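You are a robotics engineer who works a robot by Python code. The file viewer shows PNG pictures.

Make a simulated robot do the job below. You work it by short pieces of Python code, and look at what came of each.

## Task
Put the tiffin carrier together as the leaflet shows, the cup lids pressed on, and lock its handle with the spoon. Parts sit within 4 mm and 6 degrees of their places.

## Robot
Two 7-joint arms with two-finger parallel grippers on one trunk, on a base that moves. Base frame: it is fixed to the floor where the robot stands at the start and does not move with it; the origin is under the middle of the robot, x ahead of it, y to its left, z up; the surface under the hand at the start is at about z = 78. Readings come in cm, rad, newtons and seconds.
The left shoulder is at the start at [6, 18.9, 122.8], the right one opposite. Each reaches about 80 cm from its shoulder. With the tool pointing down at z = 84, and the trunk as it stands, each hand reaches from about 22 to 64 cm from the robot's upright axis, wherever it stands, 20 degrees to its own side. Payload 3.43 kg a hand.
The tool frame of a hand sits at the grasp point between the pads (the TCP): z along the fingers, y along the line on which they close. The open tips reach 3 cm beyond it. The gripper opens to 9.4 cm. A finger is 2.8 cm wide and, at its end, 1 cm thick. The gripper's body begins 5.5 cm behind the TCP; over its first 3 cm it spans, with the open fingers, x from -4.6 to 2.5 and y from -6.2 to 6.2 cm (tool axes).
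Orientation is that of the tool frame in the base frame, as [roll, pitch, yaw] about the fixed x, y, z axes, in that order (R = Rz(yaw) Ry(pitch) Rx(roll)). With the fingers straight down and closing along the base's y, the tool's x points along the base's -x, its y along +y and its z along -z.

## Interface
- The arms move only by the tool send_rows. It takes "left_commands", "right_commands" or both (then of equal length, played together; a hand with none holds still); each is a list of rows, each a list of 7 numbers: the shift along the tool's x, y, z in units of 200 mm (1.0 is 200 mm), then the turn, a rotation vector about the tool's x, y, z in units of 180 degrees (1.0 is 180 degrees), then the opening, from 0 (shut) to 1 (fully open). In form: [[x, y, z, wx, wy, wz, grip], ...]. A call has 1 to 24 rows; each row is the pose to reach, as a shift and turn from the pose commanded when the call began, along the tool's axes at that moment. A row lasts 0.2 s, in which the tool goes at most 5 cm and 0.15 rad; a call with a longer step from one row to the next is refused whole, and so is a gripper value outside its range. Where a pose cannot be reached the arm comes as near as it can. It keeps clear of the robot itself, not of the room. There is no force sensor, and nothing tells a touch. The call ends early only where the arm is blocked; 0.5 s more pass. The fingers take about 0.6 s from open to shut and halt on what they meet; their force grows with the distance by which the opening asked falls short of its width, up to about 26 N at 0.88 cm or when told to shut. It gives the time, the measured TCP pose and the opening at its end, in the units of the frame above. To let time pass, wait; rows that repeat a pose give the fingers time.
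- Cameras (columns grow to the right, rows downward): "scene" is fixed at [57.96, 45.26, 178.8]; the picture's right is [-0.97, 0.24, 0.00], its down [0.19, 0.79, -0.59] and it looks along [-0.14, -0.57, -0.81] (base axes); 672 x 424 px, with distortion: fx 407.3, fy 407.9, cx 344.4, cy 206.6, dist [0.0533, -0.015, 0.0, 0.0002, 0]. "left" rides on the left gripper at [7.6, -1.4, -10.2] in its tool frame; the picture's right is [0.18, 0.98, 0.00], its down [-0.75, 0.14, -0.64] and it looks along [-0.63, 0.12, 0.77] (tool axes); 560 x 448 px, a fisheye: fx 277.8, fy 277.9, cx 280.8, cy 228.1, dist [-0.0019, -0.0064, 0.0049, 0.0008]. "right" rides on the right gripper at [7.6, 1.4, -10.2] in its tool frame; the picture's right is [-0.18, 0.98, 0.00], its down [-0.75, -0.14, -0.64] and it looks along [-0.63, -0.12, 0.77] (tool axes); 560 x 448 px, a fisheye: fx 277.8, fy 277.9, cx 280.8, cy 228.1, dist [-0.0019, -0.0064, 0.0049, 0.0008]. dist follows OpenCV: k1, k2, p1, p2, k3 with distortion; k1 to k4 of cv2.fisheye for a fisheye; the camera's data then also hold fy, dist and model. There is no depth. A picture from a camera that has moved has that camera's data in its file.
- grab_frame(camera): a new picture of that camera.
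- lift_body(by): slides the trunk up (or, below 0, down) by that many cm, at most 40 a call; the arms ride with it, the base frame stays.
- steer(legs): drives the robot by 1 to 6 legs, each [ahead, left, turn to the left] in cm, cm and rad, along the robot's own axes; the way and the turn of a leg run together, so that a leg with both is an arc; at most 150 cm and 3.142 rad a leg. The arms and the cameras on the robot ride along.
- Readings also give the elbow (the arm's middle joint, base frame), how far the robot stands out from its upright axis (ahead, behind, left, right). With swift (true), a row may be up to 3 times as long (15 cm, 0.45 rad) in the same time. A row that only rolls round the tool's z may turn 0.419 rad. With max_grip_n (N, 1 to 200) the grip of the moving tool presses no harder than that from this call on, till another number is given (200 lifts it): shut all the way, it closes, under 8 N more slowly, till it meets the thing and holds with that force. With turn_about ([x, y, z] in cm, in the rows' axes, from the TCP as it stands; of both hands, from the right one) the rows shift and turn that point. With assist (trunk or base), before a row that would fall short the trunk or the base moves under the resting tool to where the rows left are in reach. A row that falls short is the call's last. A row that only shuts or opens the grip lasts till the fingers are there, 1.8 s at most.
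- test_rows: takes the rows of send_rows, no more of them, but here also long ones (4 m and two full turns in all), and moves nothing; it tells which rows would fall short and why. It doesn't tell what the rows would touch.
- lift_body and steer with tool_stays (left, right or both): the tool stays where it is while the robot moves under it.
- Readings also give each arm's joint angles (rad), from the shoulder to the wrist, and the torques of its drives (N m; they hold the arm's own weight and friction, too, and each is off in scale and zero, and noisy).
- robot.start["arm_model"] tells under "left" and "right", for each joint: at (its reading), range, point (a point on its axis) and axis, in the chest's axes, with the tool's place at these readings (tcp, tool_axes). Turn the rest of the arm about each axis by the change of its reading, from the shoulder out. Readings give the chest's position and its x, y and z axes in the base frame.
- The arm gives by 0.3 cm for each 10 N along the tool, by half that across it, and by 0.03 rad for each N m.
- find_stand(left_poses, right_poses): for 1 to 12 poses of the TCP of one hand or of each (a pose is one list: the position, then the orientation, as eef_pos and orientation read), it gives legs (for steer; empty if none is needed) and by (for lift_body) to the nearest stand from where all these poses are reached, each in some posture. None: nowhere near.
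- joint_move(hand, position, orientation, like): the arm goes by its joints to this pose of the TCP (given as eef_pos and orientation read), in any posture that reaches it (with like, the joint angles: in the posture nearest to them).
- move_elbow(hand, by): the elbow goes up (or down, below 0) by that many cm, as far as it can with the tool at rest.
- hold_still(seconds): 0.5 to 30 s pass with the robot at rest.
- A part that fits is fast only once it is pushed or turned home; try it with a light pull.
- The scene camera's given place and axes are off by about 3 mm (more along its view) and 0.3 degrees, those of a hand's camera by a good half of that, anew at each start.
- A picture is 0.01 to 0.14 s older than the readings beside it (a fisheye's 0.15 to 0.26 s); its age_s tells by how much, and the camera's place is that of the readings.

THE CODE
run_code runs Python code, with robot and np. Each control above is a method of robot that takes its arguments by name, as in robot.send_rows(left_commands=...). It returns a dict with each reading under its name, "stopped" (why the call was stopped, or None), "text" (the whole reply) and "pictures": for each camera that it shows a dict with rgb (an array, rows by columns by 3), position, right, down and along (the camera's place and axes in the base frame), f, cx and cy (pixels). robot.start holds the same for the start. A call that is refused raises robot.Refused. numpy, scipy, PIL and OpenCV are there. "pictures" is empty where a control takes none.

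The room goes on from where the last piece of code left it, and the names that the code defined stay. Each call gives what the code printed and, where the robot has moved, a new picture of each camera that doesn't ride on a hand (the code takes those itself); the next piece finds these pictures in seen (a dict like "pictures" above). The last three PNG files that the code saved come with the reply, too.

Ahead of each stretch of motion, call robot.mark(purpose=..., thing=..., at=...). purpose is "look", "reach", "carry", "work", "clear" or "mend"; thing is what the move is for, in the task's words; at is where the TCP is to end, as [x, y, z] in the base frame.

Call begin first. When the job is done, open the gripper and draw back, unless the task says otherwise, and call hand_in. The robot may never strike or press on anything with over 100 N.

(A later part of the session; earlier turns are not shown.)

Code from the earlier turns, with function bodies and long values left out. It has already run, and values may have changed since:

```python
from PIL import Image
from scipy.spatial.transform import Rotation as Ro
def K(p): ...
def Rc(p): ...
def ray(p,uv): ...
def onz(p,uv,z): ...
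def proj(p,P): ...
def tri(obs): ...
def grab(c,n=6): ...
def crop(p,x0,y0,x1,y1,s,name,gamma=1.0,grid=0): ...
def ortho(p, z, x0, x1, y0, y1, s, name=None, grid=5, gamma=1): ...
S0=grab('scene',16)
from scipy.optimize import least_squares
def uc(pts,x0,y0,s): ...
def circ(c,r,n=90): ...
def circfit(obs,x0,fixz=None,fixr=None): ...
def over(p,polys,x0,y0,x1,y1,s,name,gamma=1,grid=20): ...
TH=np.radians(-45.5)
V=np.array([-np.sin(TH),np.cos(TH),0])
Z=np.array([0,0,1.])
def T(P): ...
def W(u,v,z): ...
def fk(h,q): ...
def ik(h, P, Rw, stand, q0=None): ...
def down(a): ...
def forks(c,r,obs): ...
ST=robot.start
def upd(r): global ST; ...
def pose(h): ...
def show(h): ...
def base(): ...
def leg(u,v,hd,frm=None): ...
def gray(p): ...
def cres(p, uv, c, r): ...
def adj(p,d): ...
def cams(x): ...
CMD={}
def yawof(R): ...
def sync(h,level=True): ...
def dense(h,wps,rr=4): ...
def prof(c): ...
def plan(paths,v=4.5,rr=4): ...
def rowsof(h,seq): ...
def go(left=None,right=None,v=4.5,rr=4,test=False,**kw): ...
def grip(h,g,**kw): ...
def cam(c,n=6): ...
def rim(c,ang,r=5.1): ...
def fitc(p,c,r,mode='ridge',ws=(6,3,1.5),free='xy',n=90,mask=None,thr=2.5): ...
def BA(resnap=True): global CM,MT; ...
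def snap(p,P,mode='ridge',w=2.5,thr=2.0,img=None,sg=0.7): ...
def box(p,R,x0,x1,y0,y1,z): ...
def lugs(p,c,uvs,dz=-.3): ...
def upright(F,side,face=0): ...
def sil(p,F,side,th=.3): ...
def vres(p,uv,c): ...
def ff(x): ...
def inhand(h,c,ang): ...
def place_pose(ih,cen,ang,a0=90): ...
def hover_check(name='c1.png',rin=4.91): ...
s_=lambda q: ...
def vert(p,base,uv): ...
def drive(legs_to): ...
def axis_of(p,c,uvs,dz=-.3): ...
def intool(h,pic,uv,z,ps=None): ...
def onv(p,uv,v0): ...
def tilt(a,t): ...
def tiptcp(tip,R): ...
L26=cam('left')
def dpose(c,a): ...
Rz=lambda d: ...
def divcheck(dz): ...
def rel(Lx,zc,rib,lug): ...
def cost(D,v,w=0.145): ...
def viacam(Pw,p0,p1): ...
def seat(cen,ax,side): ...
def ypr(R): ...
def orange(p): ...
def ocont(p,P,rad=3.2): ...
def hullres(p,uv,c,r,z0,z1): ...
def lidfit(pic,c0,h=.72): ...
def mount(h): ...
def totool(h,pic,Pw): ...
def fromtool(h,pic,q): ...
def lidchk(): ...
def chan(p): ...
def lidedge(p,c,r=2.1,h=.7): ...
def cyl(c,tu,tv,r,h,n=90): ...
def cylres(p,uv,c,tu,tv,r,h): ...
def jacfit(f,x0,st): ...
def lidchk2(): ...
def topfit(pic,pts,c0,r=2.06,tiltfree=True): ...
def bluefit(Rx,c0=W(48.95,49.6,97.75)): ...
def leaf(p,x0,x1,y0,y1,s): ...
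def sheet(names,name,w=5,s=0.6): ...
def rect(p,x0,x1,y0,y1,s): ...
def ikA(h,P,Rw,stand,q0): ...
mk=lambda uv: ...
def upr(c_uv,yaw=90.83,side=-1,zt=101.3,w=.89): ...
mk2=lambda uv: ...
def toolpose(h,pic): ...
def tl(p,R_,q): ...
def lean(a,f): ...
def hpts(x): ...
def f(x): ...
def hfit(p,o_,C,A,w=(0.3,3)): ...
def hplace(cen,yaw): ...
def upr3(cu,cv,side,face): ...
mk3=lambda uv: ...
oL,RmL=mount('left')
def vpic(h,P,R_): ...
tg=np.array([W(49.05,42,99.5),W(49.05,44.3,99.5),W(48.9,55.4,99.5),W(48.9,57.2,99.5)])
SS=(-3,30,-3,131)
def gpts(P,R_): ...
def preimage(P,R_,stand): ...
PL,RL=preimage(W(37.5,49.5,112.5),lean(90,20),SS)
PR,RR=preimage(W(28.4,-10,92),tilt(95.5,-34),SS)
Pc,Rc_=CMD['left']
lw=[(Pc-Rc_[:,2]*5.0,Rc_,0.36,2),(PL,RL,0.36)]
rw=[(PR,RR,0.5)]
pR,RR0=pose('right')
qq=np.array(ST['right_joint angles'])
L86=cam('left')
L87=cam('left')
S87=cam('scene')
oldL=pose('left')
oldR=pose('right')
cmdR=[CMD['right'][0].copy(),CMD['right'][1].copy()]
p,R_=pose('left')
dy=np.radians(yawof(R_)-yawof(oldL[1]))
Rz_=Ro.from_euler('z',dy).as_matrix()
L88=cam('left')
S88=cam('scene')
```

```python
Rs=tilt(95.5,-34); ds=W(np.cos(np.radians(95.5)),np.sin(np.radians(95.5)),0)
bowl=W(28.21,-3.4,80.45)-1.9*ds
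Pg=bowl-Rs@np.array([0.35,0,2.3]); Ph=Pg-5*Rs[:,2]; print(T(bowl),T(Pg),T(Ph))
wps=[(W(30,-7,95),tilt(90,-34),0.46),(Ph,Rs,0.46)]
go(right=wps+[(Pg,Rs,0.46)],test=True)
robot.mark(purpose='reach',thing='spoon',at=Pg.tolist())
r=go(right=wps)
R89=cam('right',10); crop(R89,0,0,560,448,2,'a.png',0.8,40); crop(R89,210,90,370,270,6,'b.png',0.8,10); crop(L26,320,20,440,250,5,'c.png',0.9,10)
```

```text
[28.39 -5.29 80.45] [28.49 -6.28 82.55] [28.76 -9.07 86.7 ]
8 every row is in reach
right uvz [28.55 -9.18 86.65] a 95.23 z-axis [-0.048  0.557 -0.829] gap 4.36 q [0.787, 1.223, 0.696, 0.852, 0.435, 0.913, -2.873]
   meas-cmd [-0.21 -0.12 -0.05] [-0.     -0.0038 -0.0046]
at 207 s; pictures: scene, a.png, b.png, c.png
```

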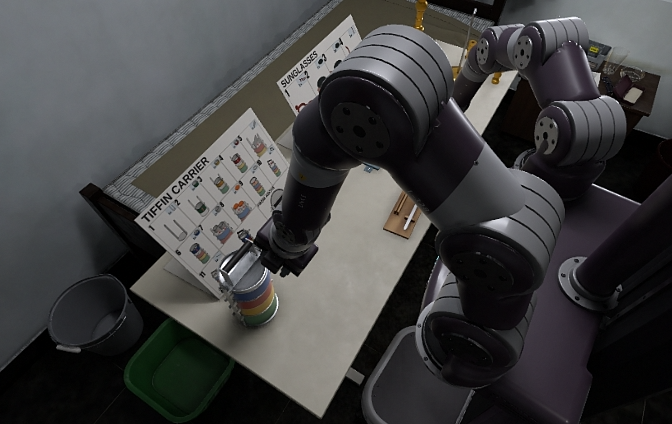

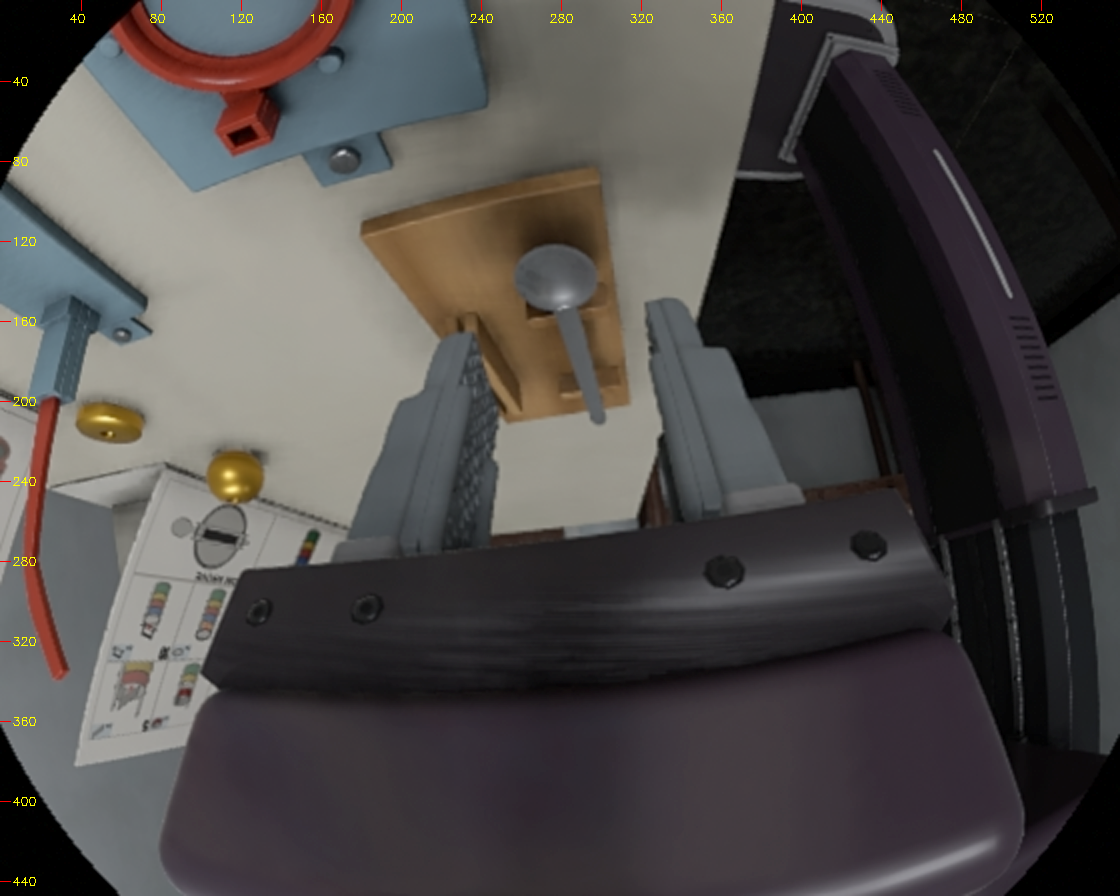

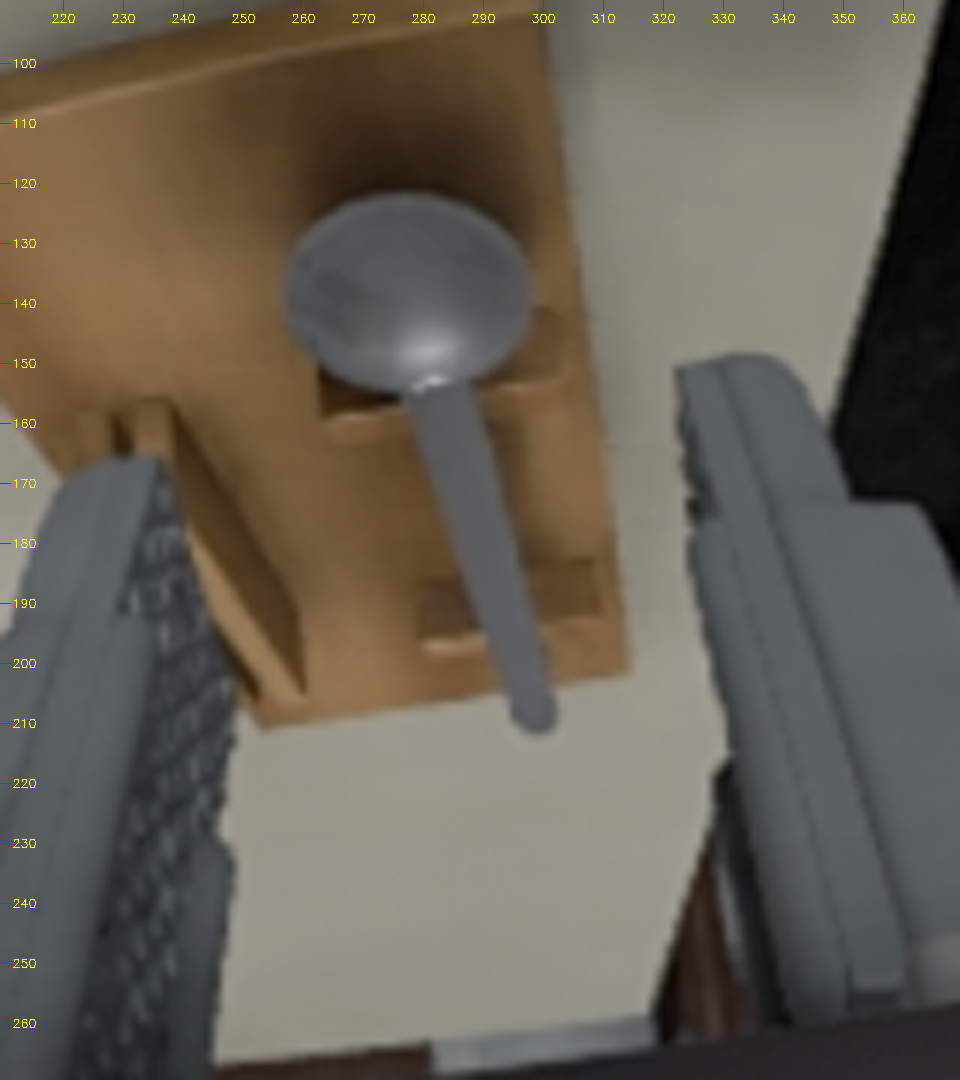

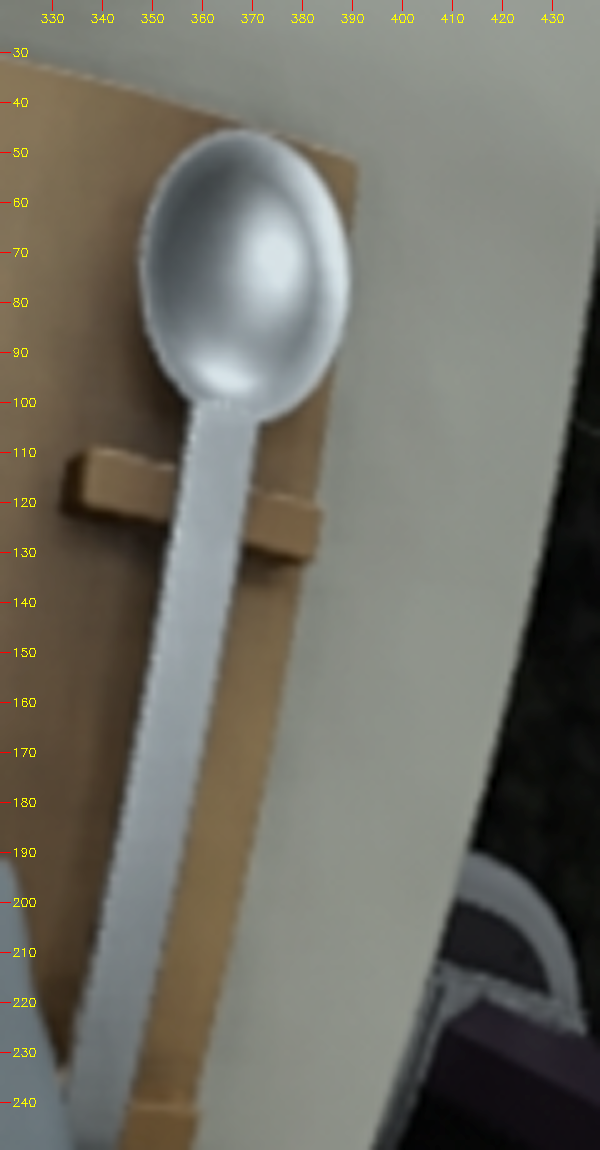

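```python
def ell(c,yaw,a,b,n=120,pitch=0):
    t=np.linspace(0,2*np.pi,n); d=W(np.cos(np.radians(yaw)),np.sin(np.radians(yaw)),0); m=np.cross(Z,d)
    return c+np.outer(a*np.cos(t),d)+np.outer(b*np.sin(t),m)
bp={'R':(R89,[(276.5,121.3),(265,124.5),(258.5,131),(256.7,138),(259,145.5),(266,152),(273,154.5),(291,151.3),(296.5,144.5),(298.3,137),(295.5,129),(288,123.3)]),
    'L':(L26,[(368,45),(358,49),(351,58),(347.3,71),(349,85),(354,95),(374,103),(383,96),(388.3,85),(389.6,74),(386.5,60),(378,48.5)])}
def f(x):
    out=[]
    for k,(p,uvs) in bp.items():
        c=W(*x[:3])+(0 if k=='R' else W(x[5],x[6],0)); P=T(onz(p,np.array(uvs),x[2])-c) if False else np.array([T((onz(p,uv,x[2])-c)*100)/100 for uv in uvs])
        yw=np.radians(95.5); al=P[:,0]*np.cos(yw)+P[:,1]*np.sin(yw); ac=-P[:,0]*np.sin(yw)+P[:,1]*np.cos(yw)
        out+=list((np.sqrt((al/x[3])**2+(ac/x[4])**2)-1)*1.6/0.03)
    return np.r_[out,x[5:7]/0.2]
s=least_squares(f,[28.4,-5.3,80.45,1.9,1.35,0,0],diff_step=1e-3,x_scale=0.1); print(s.x.round(2),np.abs(s.fun).max().round(2))
print('neck',tri([(R89,(282.5,153.3)),(L26,(364.3,100.5))])[1],T(tri([(R89,(282.5,153.3)),(L26,(364.3,100.5))])[0]))
X,e=tri([(R89,(299.3,211.8)),(S88,(404,230)),]); print('tip',T(X),e)
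for z in (80.3,80.45): print(z,[T(onz(R89,uv,z)) for uv in ((282.5,153.3),(290,180),(299.3,211.8))])
X,e=tri([(R89,(298.5,91.5)),(L26,(391,52))]); print('board corner',T(X),e)
print('rail end',T(onz(R89,(237.8,156),80.0)),'socket',T(onz(R89,(123,70),81)),T(onz(R89,(123,70),82)))
crop(S0,385,125,455,190,12,'a.png',0.9,10)
```

```text
[28.44 -5.37 80.08  2.06  1.42  0.    0.  ] 3.85
neck [0.0, 0.0] [28.28 -3.47 80.05]
tip [26.88 10.16 79.96] [0.21, 0.21]
80.3 [array([28.29, -3.88, 80.3 ]), array([27.9 ,  0.68, 80.3 ]), array([27.12,  9.3 , 80.3 ])]
80.45 [array([28.29, -4.12, 80.45]), array([27.91,  0.37, 80.45]), array([27.14,  8.87, 80.45])]
board corner [26.78 -8.36 78.62] [0.06, 0.06]
rail end [31.57 -3.85 80.  ] socket [ 34.75 -14.52  81.  ] [ 34.11 -15.19  82.  ]
at 207 s; pictures: a.png
```

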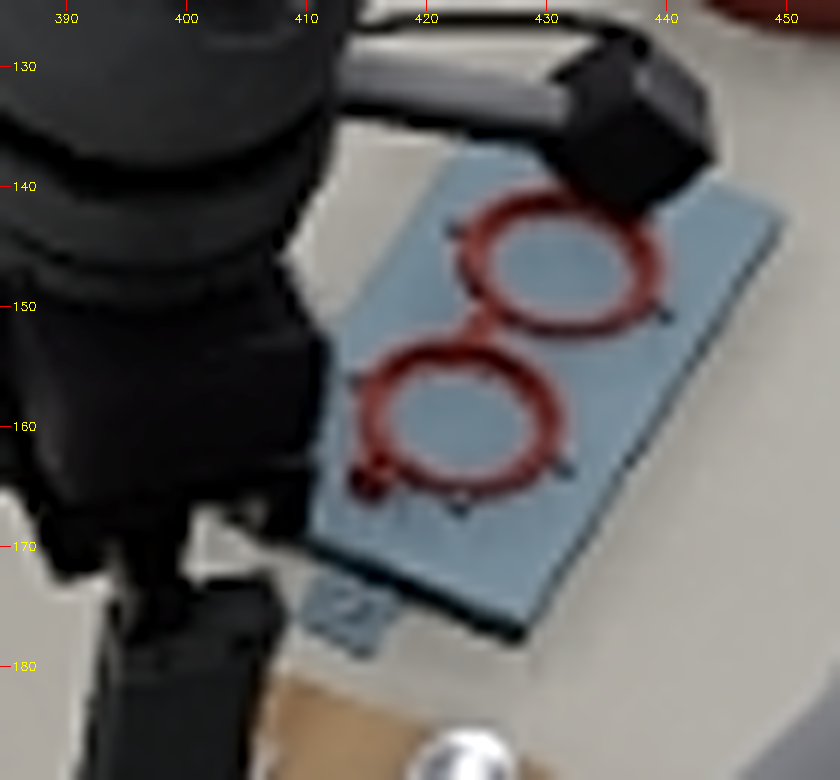

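```python
bw=W(28.44,-5.37,80.05)
bt=totool('right',R89,bw); print(bt)
p,R_=pose('right'); dP=R_@(bt-[0.35,0,2.3]); print(T(dP))
r=go(right=[(CMD['right'][0]+dP,CMD['right'][1],0.46)],v=2.5)
R90=cam('right',10); crop(R90,200,110,380,280,6,'a.png',0.8,10)
print(totool('right',R90,bw))
```

```text
[ 0.49738467 -0.19845273  7.5976355 ]
[-0.04  2.85 -4.47]
right uvz [28.65 -6.28 82.19] a 95.37 z-axis [-0.052  0.557 -0.829] gap 4.36 q [0.738, 1.356, 0.693, 0.78, 0.487, 0.857, -2.883]
   meas-cmd [-0.06 -0.06 -0.03] [ 0.0006 -0.0003 -0.0023]
[0.41421989 0.0282736  2.22975612]
at 208 s; pictures: scene, a.png
```

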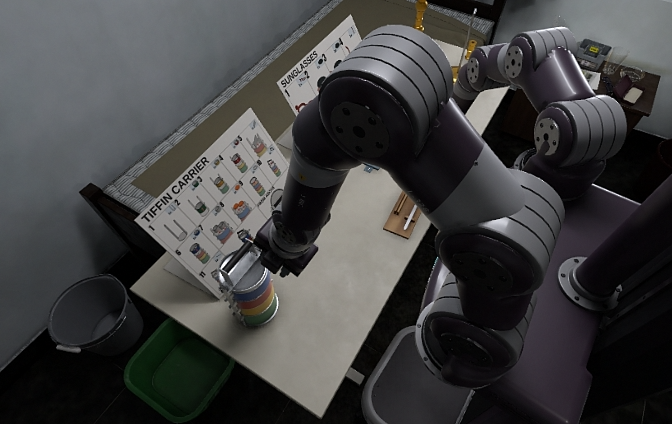

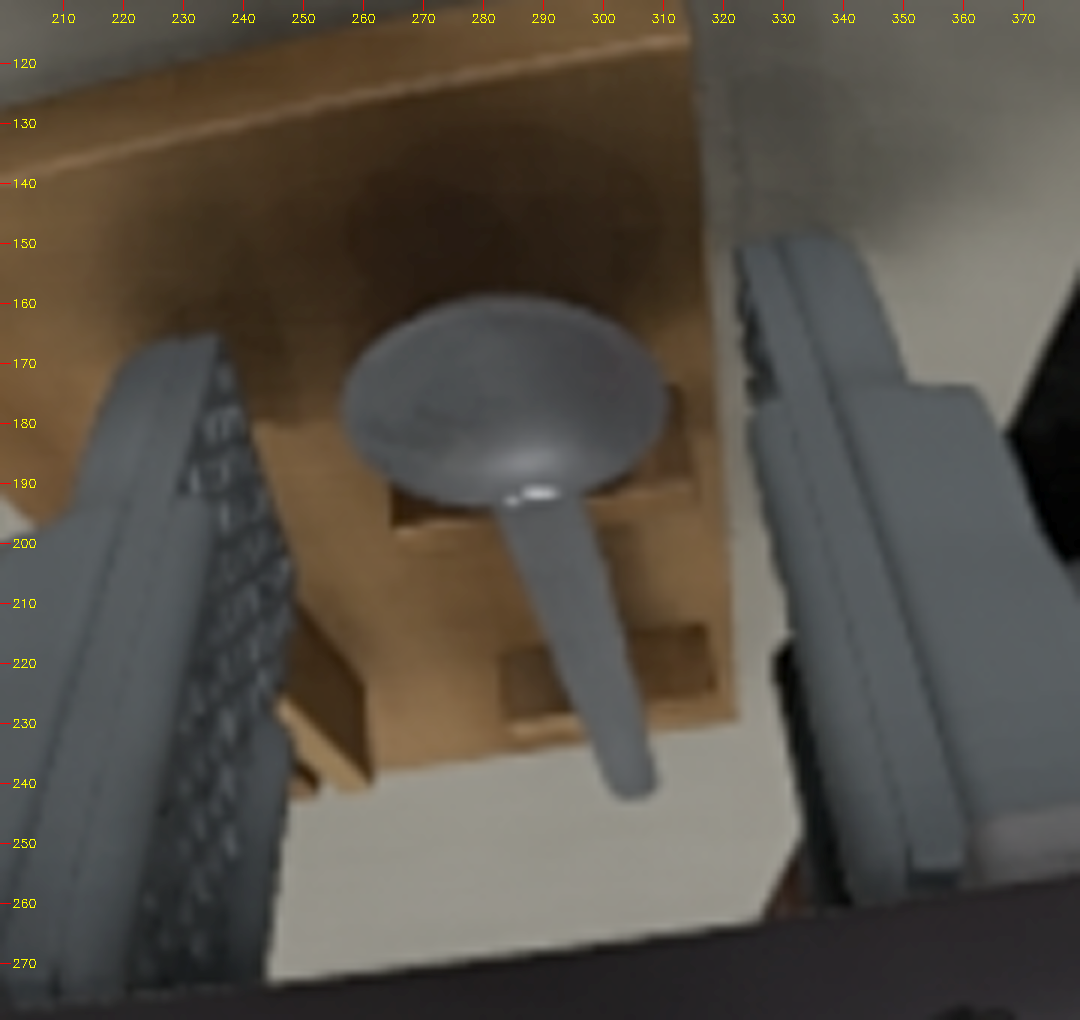

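```python
r=grip('right',0,max_grip_n=25)
R91=cam('right',10); crop(R91,230,140,340,270,8,'a.png',0.8,10)
```

```text
right uvz [28.64 -6.31 82.18] a 95.41 z-axis [-0.055  0.56  -0.826] gap 2.62 q [0.74, 1.358, 0.691, 0.78, 0.485, 0.859, -2.882]
at 209 s; pictures: scene, a.png
```

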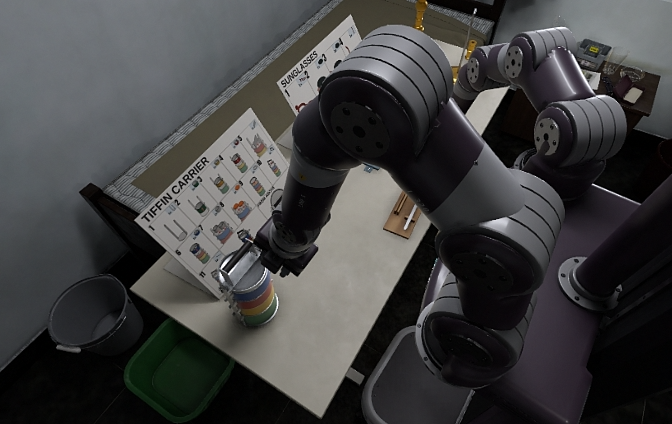

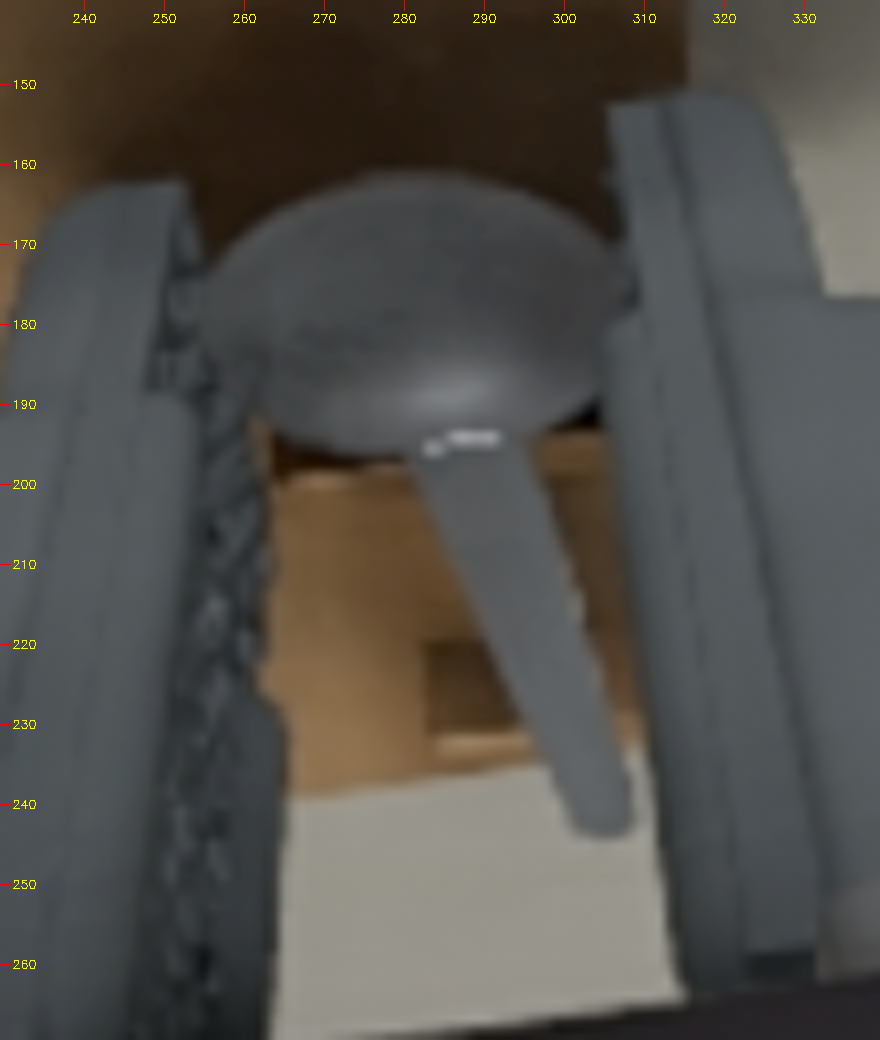

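```python
for pic,tp,nk in ((R89,(299.3,211.8),(282.5,153.3)),(R90,(305.3,242.8),(289.3,193)),(R91,(305,244.3),(288,195.5))):
    print(T(onz(pic,tp,80.05)),T(onz(pic,nk,80.05)))
print(tri([(R89,(299.3,211.8)),(R90,(305.3,242.8))]),T(tri([(R89,(299.3,211.8)),(R90,(305.3,242.8))])[0]),T(tri([(R89,(282.5,153.3)),(R90,(289.3,193))])[0]))
robot.mark(purpose='carry',thing='spoon',at=W(49.3,27,101.6).tolist())
r=go(right=[(CMD['right'][0]+Z*3,CMD['right'][1],0)],v=2)
R92=cam('right',10); crop(R92,230,140,340,270,8,'a.png',0.8,10)
```

```text
[27.09 10.01 80.05] [28.28 -3.47 80.05]
[26.93 10.06 80.05] [28.14 -3.38 80.05]
[26.94 10.79 80.05] [28.22 -3.05 80.05]
(array([ 25.93192961, -12.40475754,  80.11583585]), [0.08, 0.08]) [27.02  9.8  80.12] [28.22 -3.75 80.21]
right uvz [28.51 -6.14 85.27] a 95.2 z-axis [-0.052  0.558 -0.828] gap 2.62 q [0.738, 1.218, 0.747, 0.874, 0.49, 0.846, -2.889]
   meas-cmd [-0.2   0.08  0.05] [ 0.0015  0.0015 -0.0052]
at 210 s; pictures: scene, a.png
```

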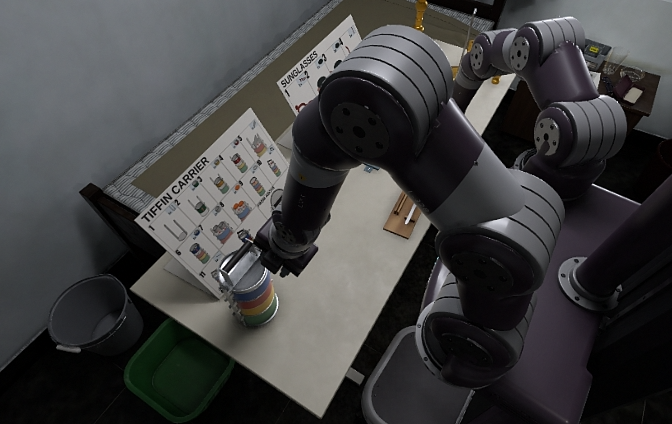

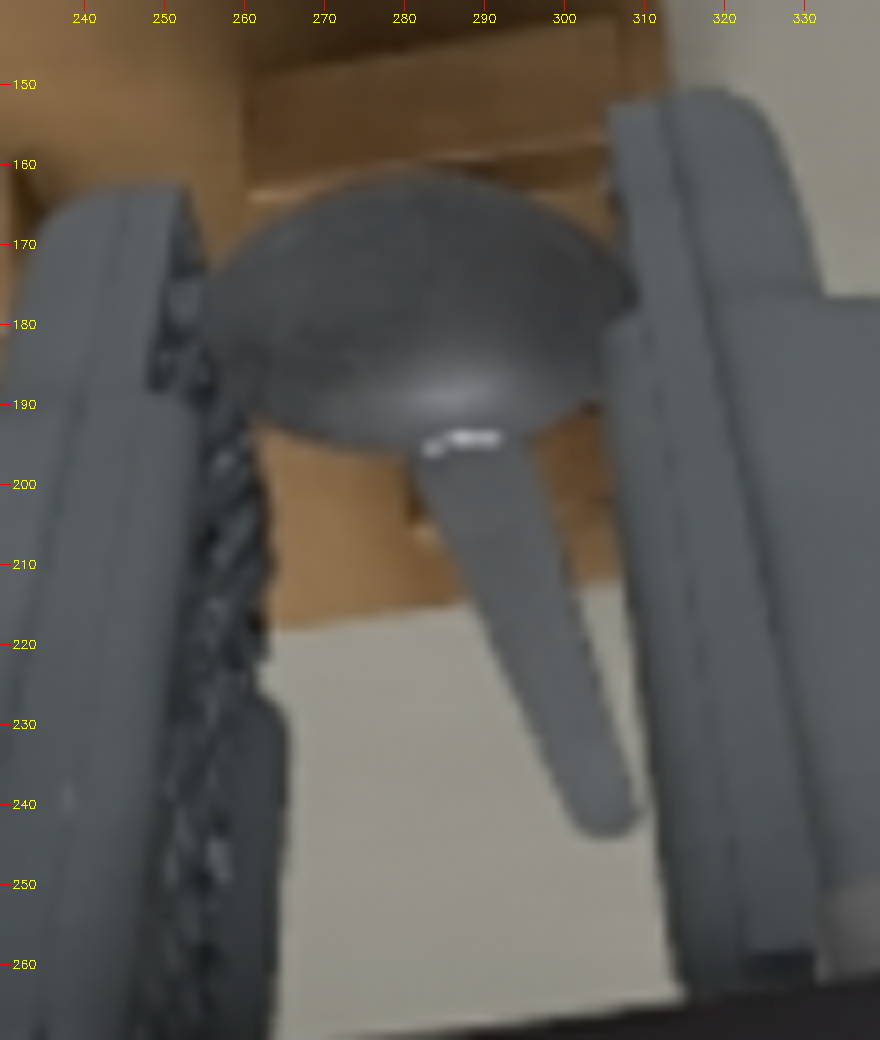

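```python
def intool_keep(uv92,Xref):
    dist=np.linalg.norm(Xref-R90['position']); return totool('right',R92,R92['position']+dist*ray(R92,uv92)[0])
tipW=onz(R90,(305.3,242.8),80.07); neckW=onz(R90,(289.3,193),80.07)
sT=intool_keep((305,244.2),tipW); sN=intool_keep((288,195.5),neckW); print(sT,sN,np.linalg.norm(sT-sN))
sd=(sT-sN)/np.linalg.norm(sT-sN); sy=np.array([0,1.,0]); sy-=sd*(sy@sd); sy/=np.linalg.norm(sy); sA=np.c_[sd,sy,np.cross(sd,sy)]
def splace(tip,yaw,pitch=0):
    A=Ro.from_euler('z',TH+np.radians(yaw)).as_matrix()@Ro.from_euler('y',-pitch,degrees=True).as_matrix(); R_=A@sA.T; return tip-R_@sT,R_
P,R_=splace(W(49.15,42.7,99.52),90.8); print(T(P),T(R_[:,2]*100)/100,yawof(R_))
RLv=lean(92,30); PLv=W(33,42.3,105)-RLv@oL; print(T(PLv),proj(vpic('left',PLv,RLv),tg).round(0).tolist())
rw=[(W(35,2,98),R_,0),(P-V*3.5,R_,0,2.5),(P,R_,0)]; lw=[(PLv,RLv,0.1)]
go(left=lw,right=rw,test=True)
Pe,Re=splace(W(48.9,57,99.52),90.8); print(T(Pe),ikA('right',Pe,Re,SS,np.array([0,1,.5,1,.9,.7,-2.])))
```

```text
[-12.47385669   0.07919119  10.73957946] [-1.33348216  0.04865584  3.23436847] 13.432686600328442
[ 49.42  26.36 101.46] [-0.0065  0.5587 -0.8294] 90.6697544160602
[36.56 49.76 95.48] [[65.0, 19.0], [65.0, 61.0], [91.0, 222.0], [96.0, 240.0]]
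12 every row is in reach
[ 49.17  40.66 101.46] ([-0.42, 1.06, 0.5, 0.82, 0.88, 0.75, -1.88], 0.0)
at 210 s; pictures: scene
```

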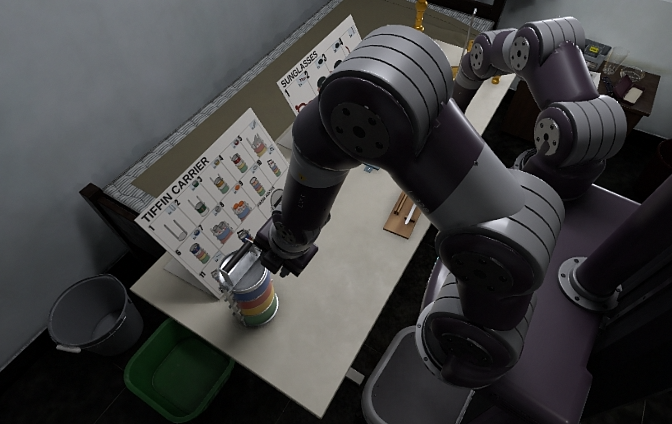

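```python
RLv=lean(90.5,30.5); PLv=W(33,42.0,105)-RLv@oL
offL=W(0,-0.2,0)
r=go(left=[(PLv-offL,RLv,0.36)],right=rw,v=4.2)
R93=cam('right',12); L93=cam('left',12); S93=cam('scene')
crop(R93,265,200,345,280,13,'a.png',0.8,10); crop(L93,0,0,240,280,4,'b.png',0.8,20)
```

```text
left uvz [36.88 49.33 95.61] a 90.57 z-axis [ 0.512  0.005 -0.859] gap 3.36 q [0.091, 0.661, 0.888, 1.845, -0.017, -0.791, 1.562]
   meas-cmd [ 0.04 -0.24  0.09] [ 0.     -0.0053  0.0012]
right uvz [ 49.46  26.32 101.4 ] a 90.5 z-axis [-0.006  0.556 -0.831] gap 2.62 q [-0.147, 0.902, 0.627, 0.958, 0.867, 0.813, -2.154]
   meas-cmd [ 0.04 -0.04 -0.06] [-0.0029  0.0013 -0.0029]
at 213 s; pictures: scene, a.png, b.png
```

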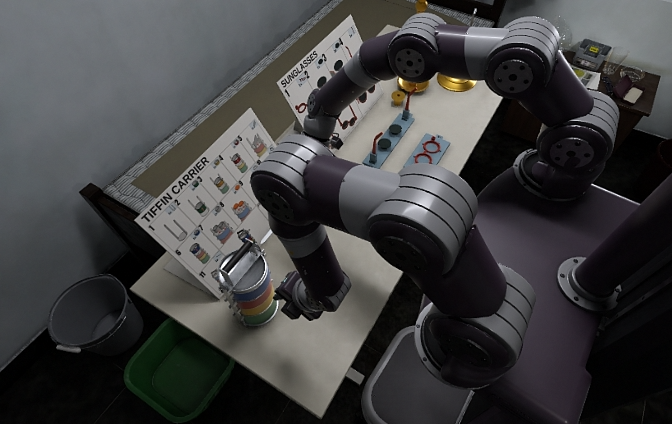

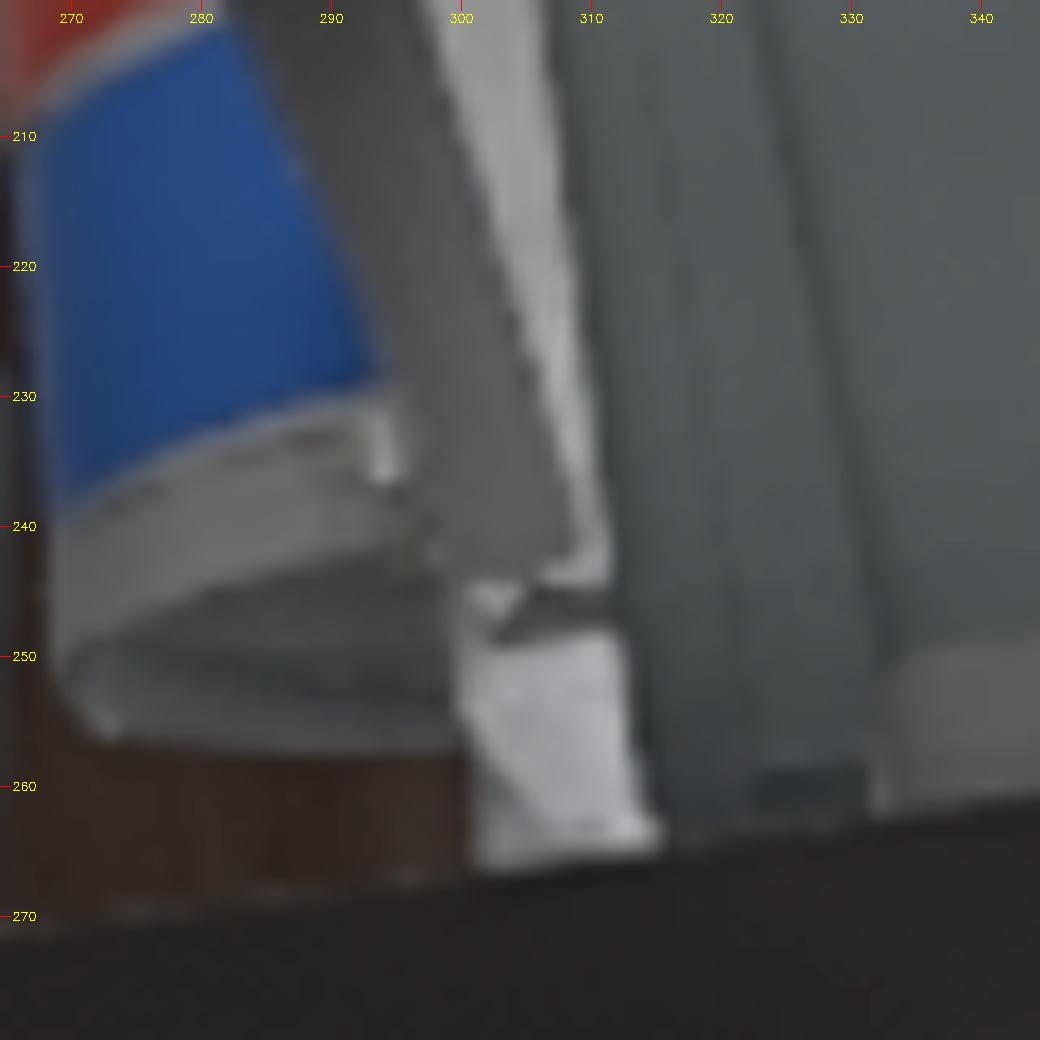

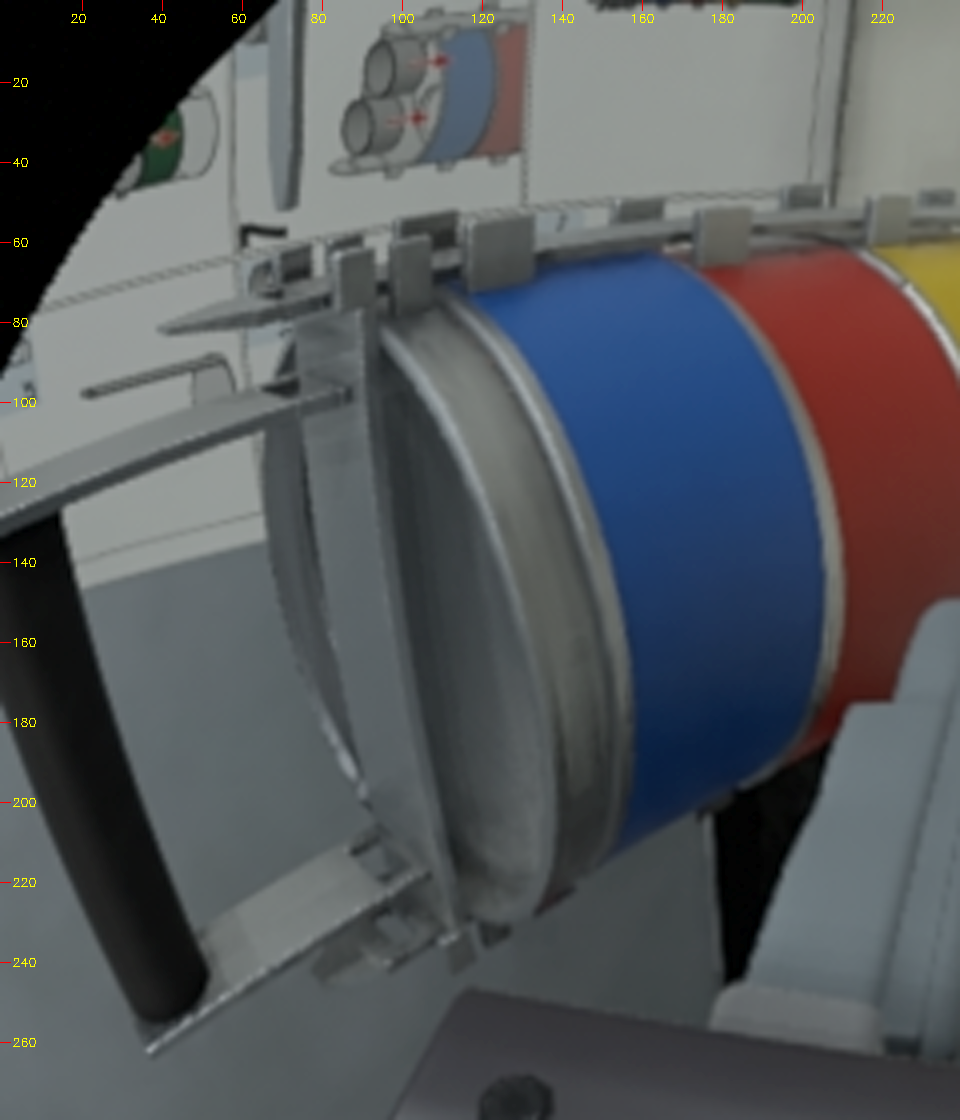

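```python
def rot(name):
    im=Image.open(name); im.rotate(-90,expand=True).save(name)
def enh(p,x0,y0,x1,y1,s,name,grid=10,polys=()):
    q=dict(p); a=p['rgb'].astype(float); sub=a[y0:y1,x0:x1]; lo,hi=np.percentile(sub,1),np.percentile(sub,99.5)
    q['rgb']=np.clip((a-lo)/(hi-lo)*255,0,255).astype(np.uint8); over(q,list(polys),x0,y0,x1,y1,s,name,1.0,grid)
enh(L93,35,30,115,110,13,'a.png'); enh(L93,70,195,125,255,17,'b.png'); enh(R93,290,230,320,268,26,'c.png',5)
```

```text
at 213 s; pictures: a.png, b.png, c.png
```

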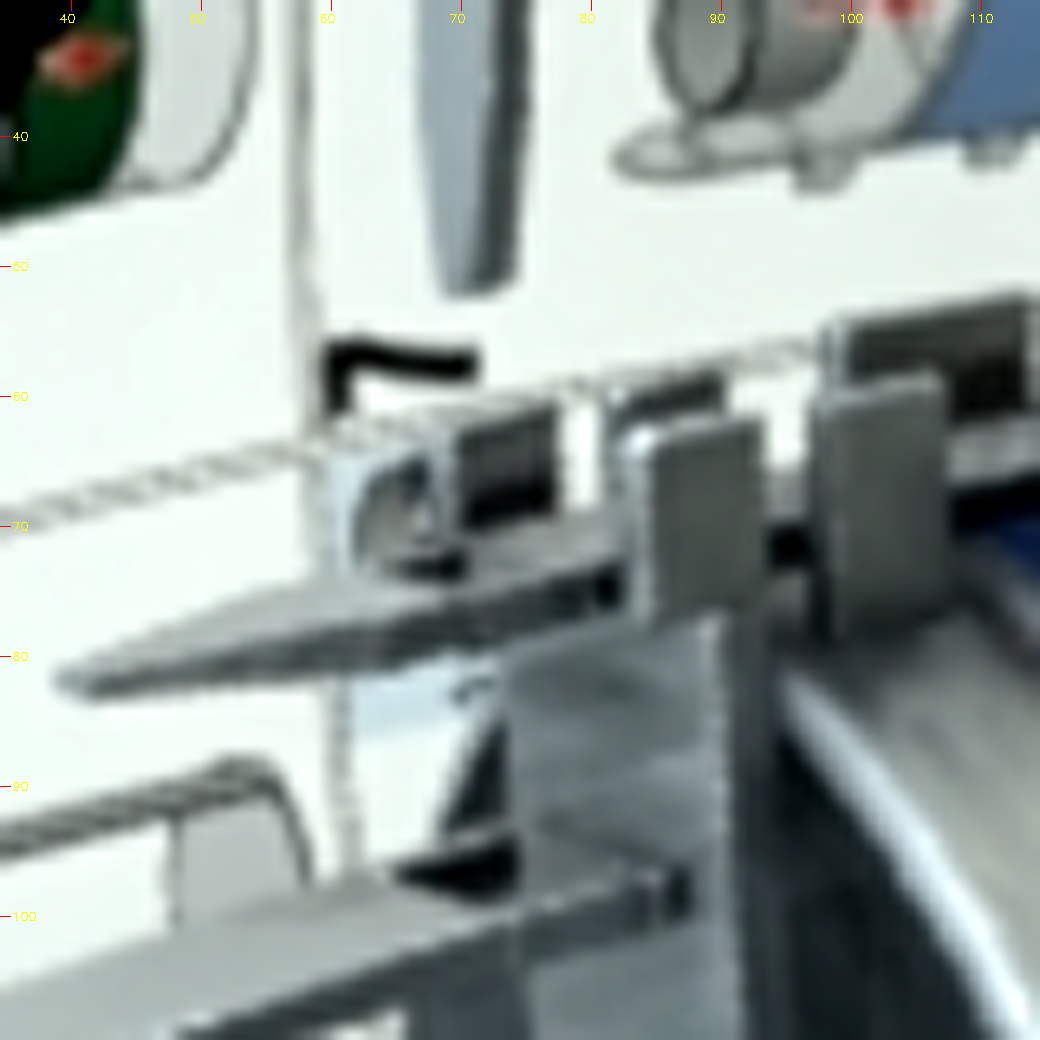

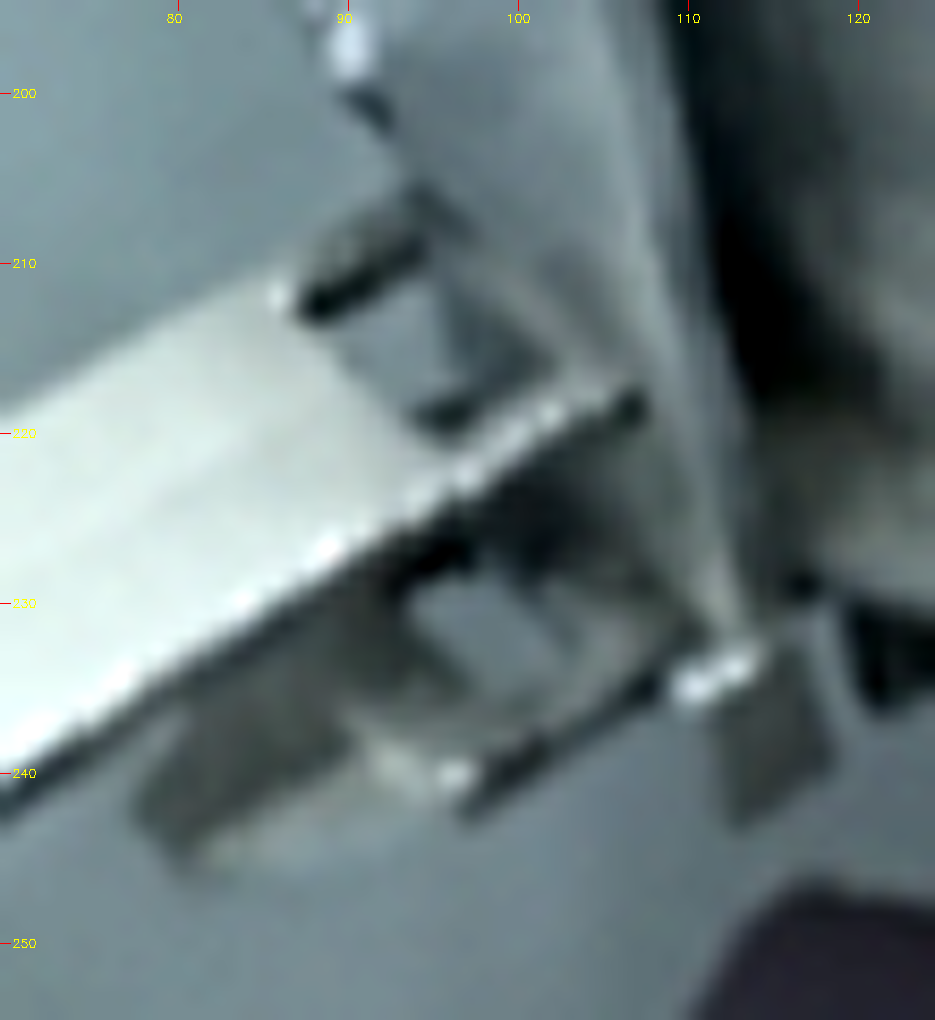

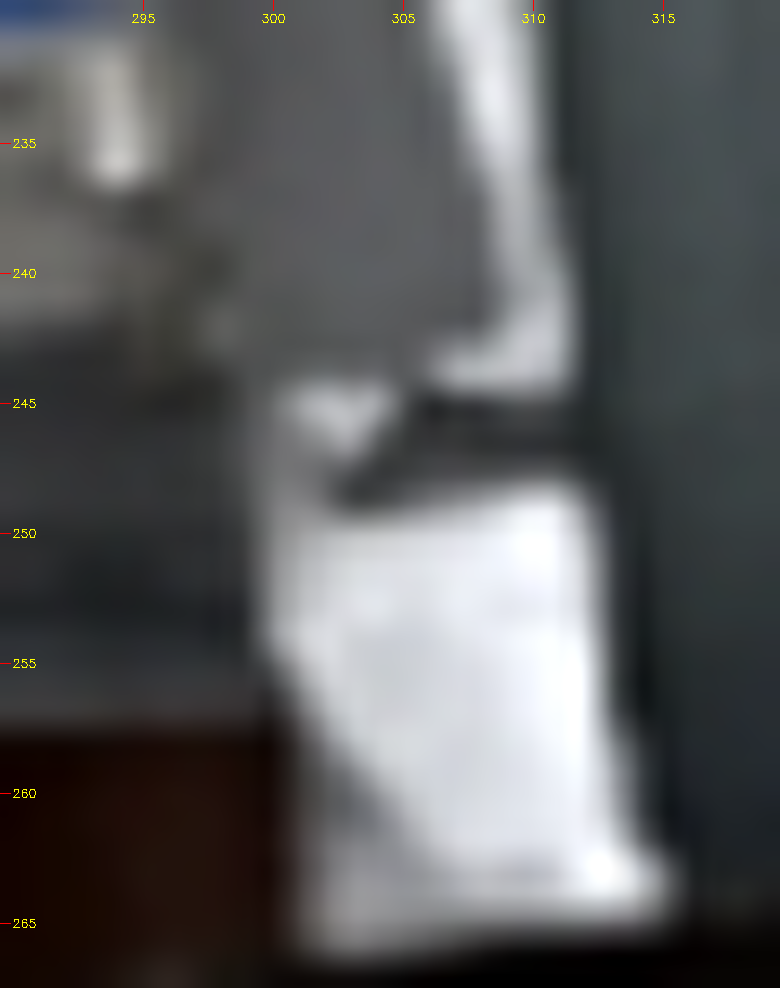

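```python
def CF(x):
    # carrier frame: origin (cu,cv), x along the spoon (to the left), y toward the robot, z = height
    cu,cv,yaw=x[:3]; A=Ro.from_euler('z',TH+np.radians(yaw)).as_matrix(); return W(cu,cv,0),A
def cp(x,pts):
    o_,A=CF(x); return o_+np.array(pts,float)@A.T
def onplane(p,uv,x,axis,val):
    o_,A=CF(x); c_=A.T@(p['position']-o_); d=A.T@ray(p,uv)[0]; return (c_+d*(val-c_[axis])/d[axis]).round(2)
mkL=lambda uv:((uv[:,0]>97)&(uv[:,1]>86)&(uv[:,1]<222)&(uv[:,0]>97+(uv[:,1]-86)*0.16))|((uv[:,0]<88)&(uv[:,1]>110)&(uv[:,1]<195))
cl,_,uv,e=fitc(L93,W(49,49.7,98.75),5.03,'ridge',ws=(4,2,1.5),free='xyz',n=240,mask=mkL); print('lid',T(cl),e,len(uv))
xc=np.array([T(cl)[0],T(cl)[1]+.13,90.8])
def rectx(X,w,z0,z1): return [(X,-w,z0),(X,w,z0),(X,w,z1),(X,-w,z1),(X,-w,z0)]
def model(x,zs=(99.32,99.77),zp=(99.15,99.85),zpl=99.05):
    up=lambda X:[(X,-.89,97),(X,-.89,100.2),(X,-.3,101.3),(X,.3,101.3),(X,.89,100.2),(X,.89,97)]
    return [cp(x,a) for a in (up(-5.68),rectx(-5.68,.6,*zs),up(5.47),rectx(5.47,.6,*zs),rectx(4.03,.65,*zp),rectx(-4.28,.65,*zp),rectx(4.03,.99,zpl,104.85),rectx(-4.28,.99,zpl,104.85),
        [(-6.15,1.33,zpl),(6.15,1.33,zpl)],[(-6.15,-1.33,zpl),(6.15,-1.33,zpl)])]
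enh(L93,35,30,115,110,13,'a.png',10,model(xc)+[circ(cl,5.03,200)]); enh(L93,70,195,125,255,17,'b.png',10,model(xc)+[circ(cl,5.03,200)])
enh(L93,0,40,160,280,4.5,'c.png',20,model(xc)+[circ(cl,5.03,200)])
```

```text
lid [48.24 49.3  98.99] 0.19 99
at 213 s; pictures: a.png, b.png, c.png
```

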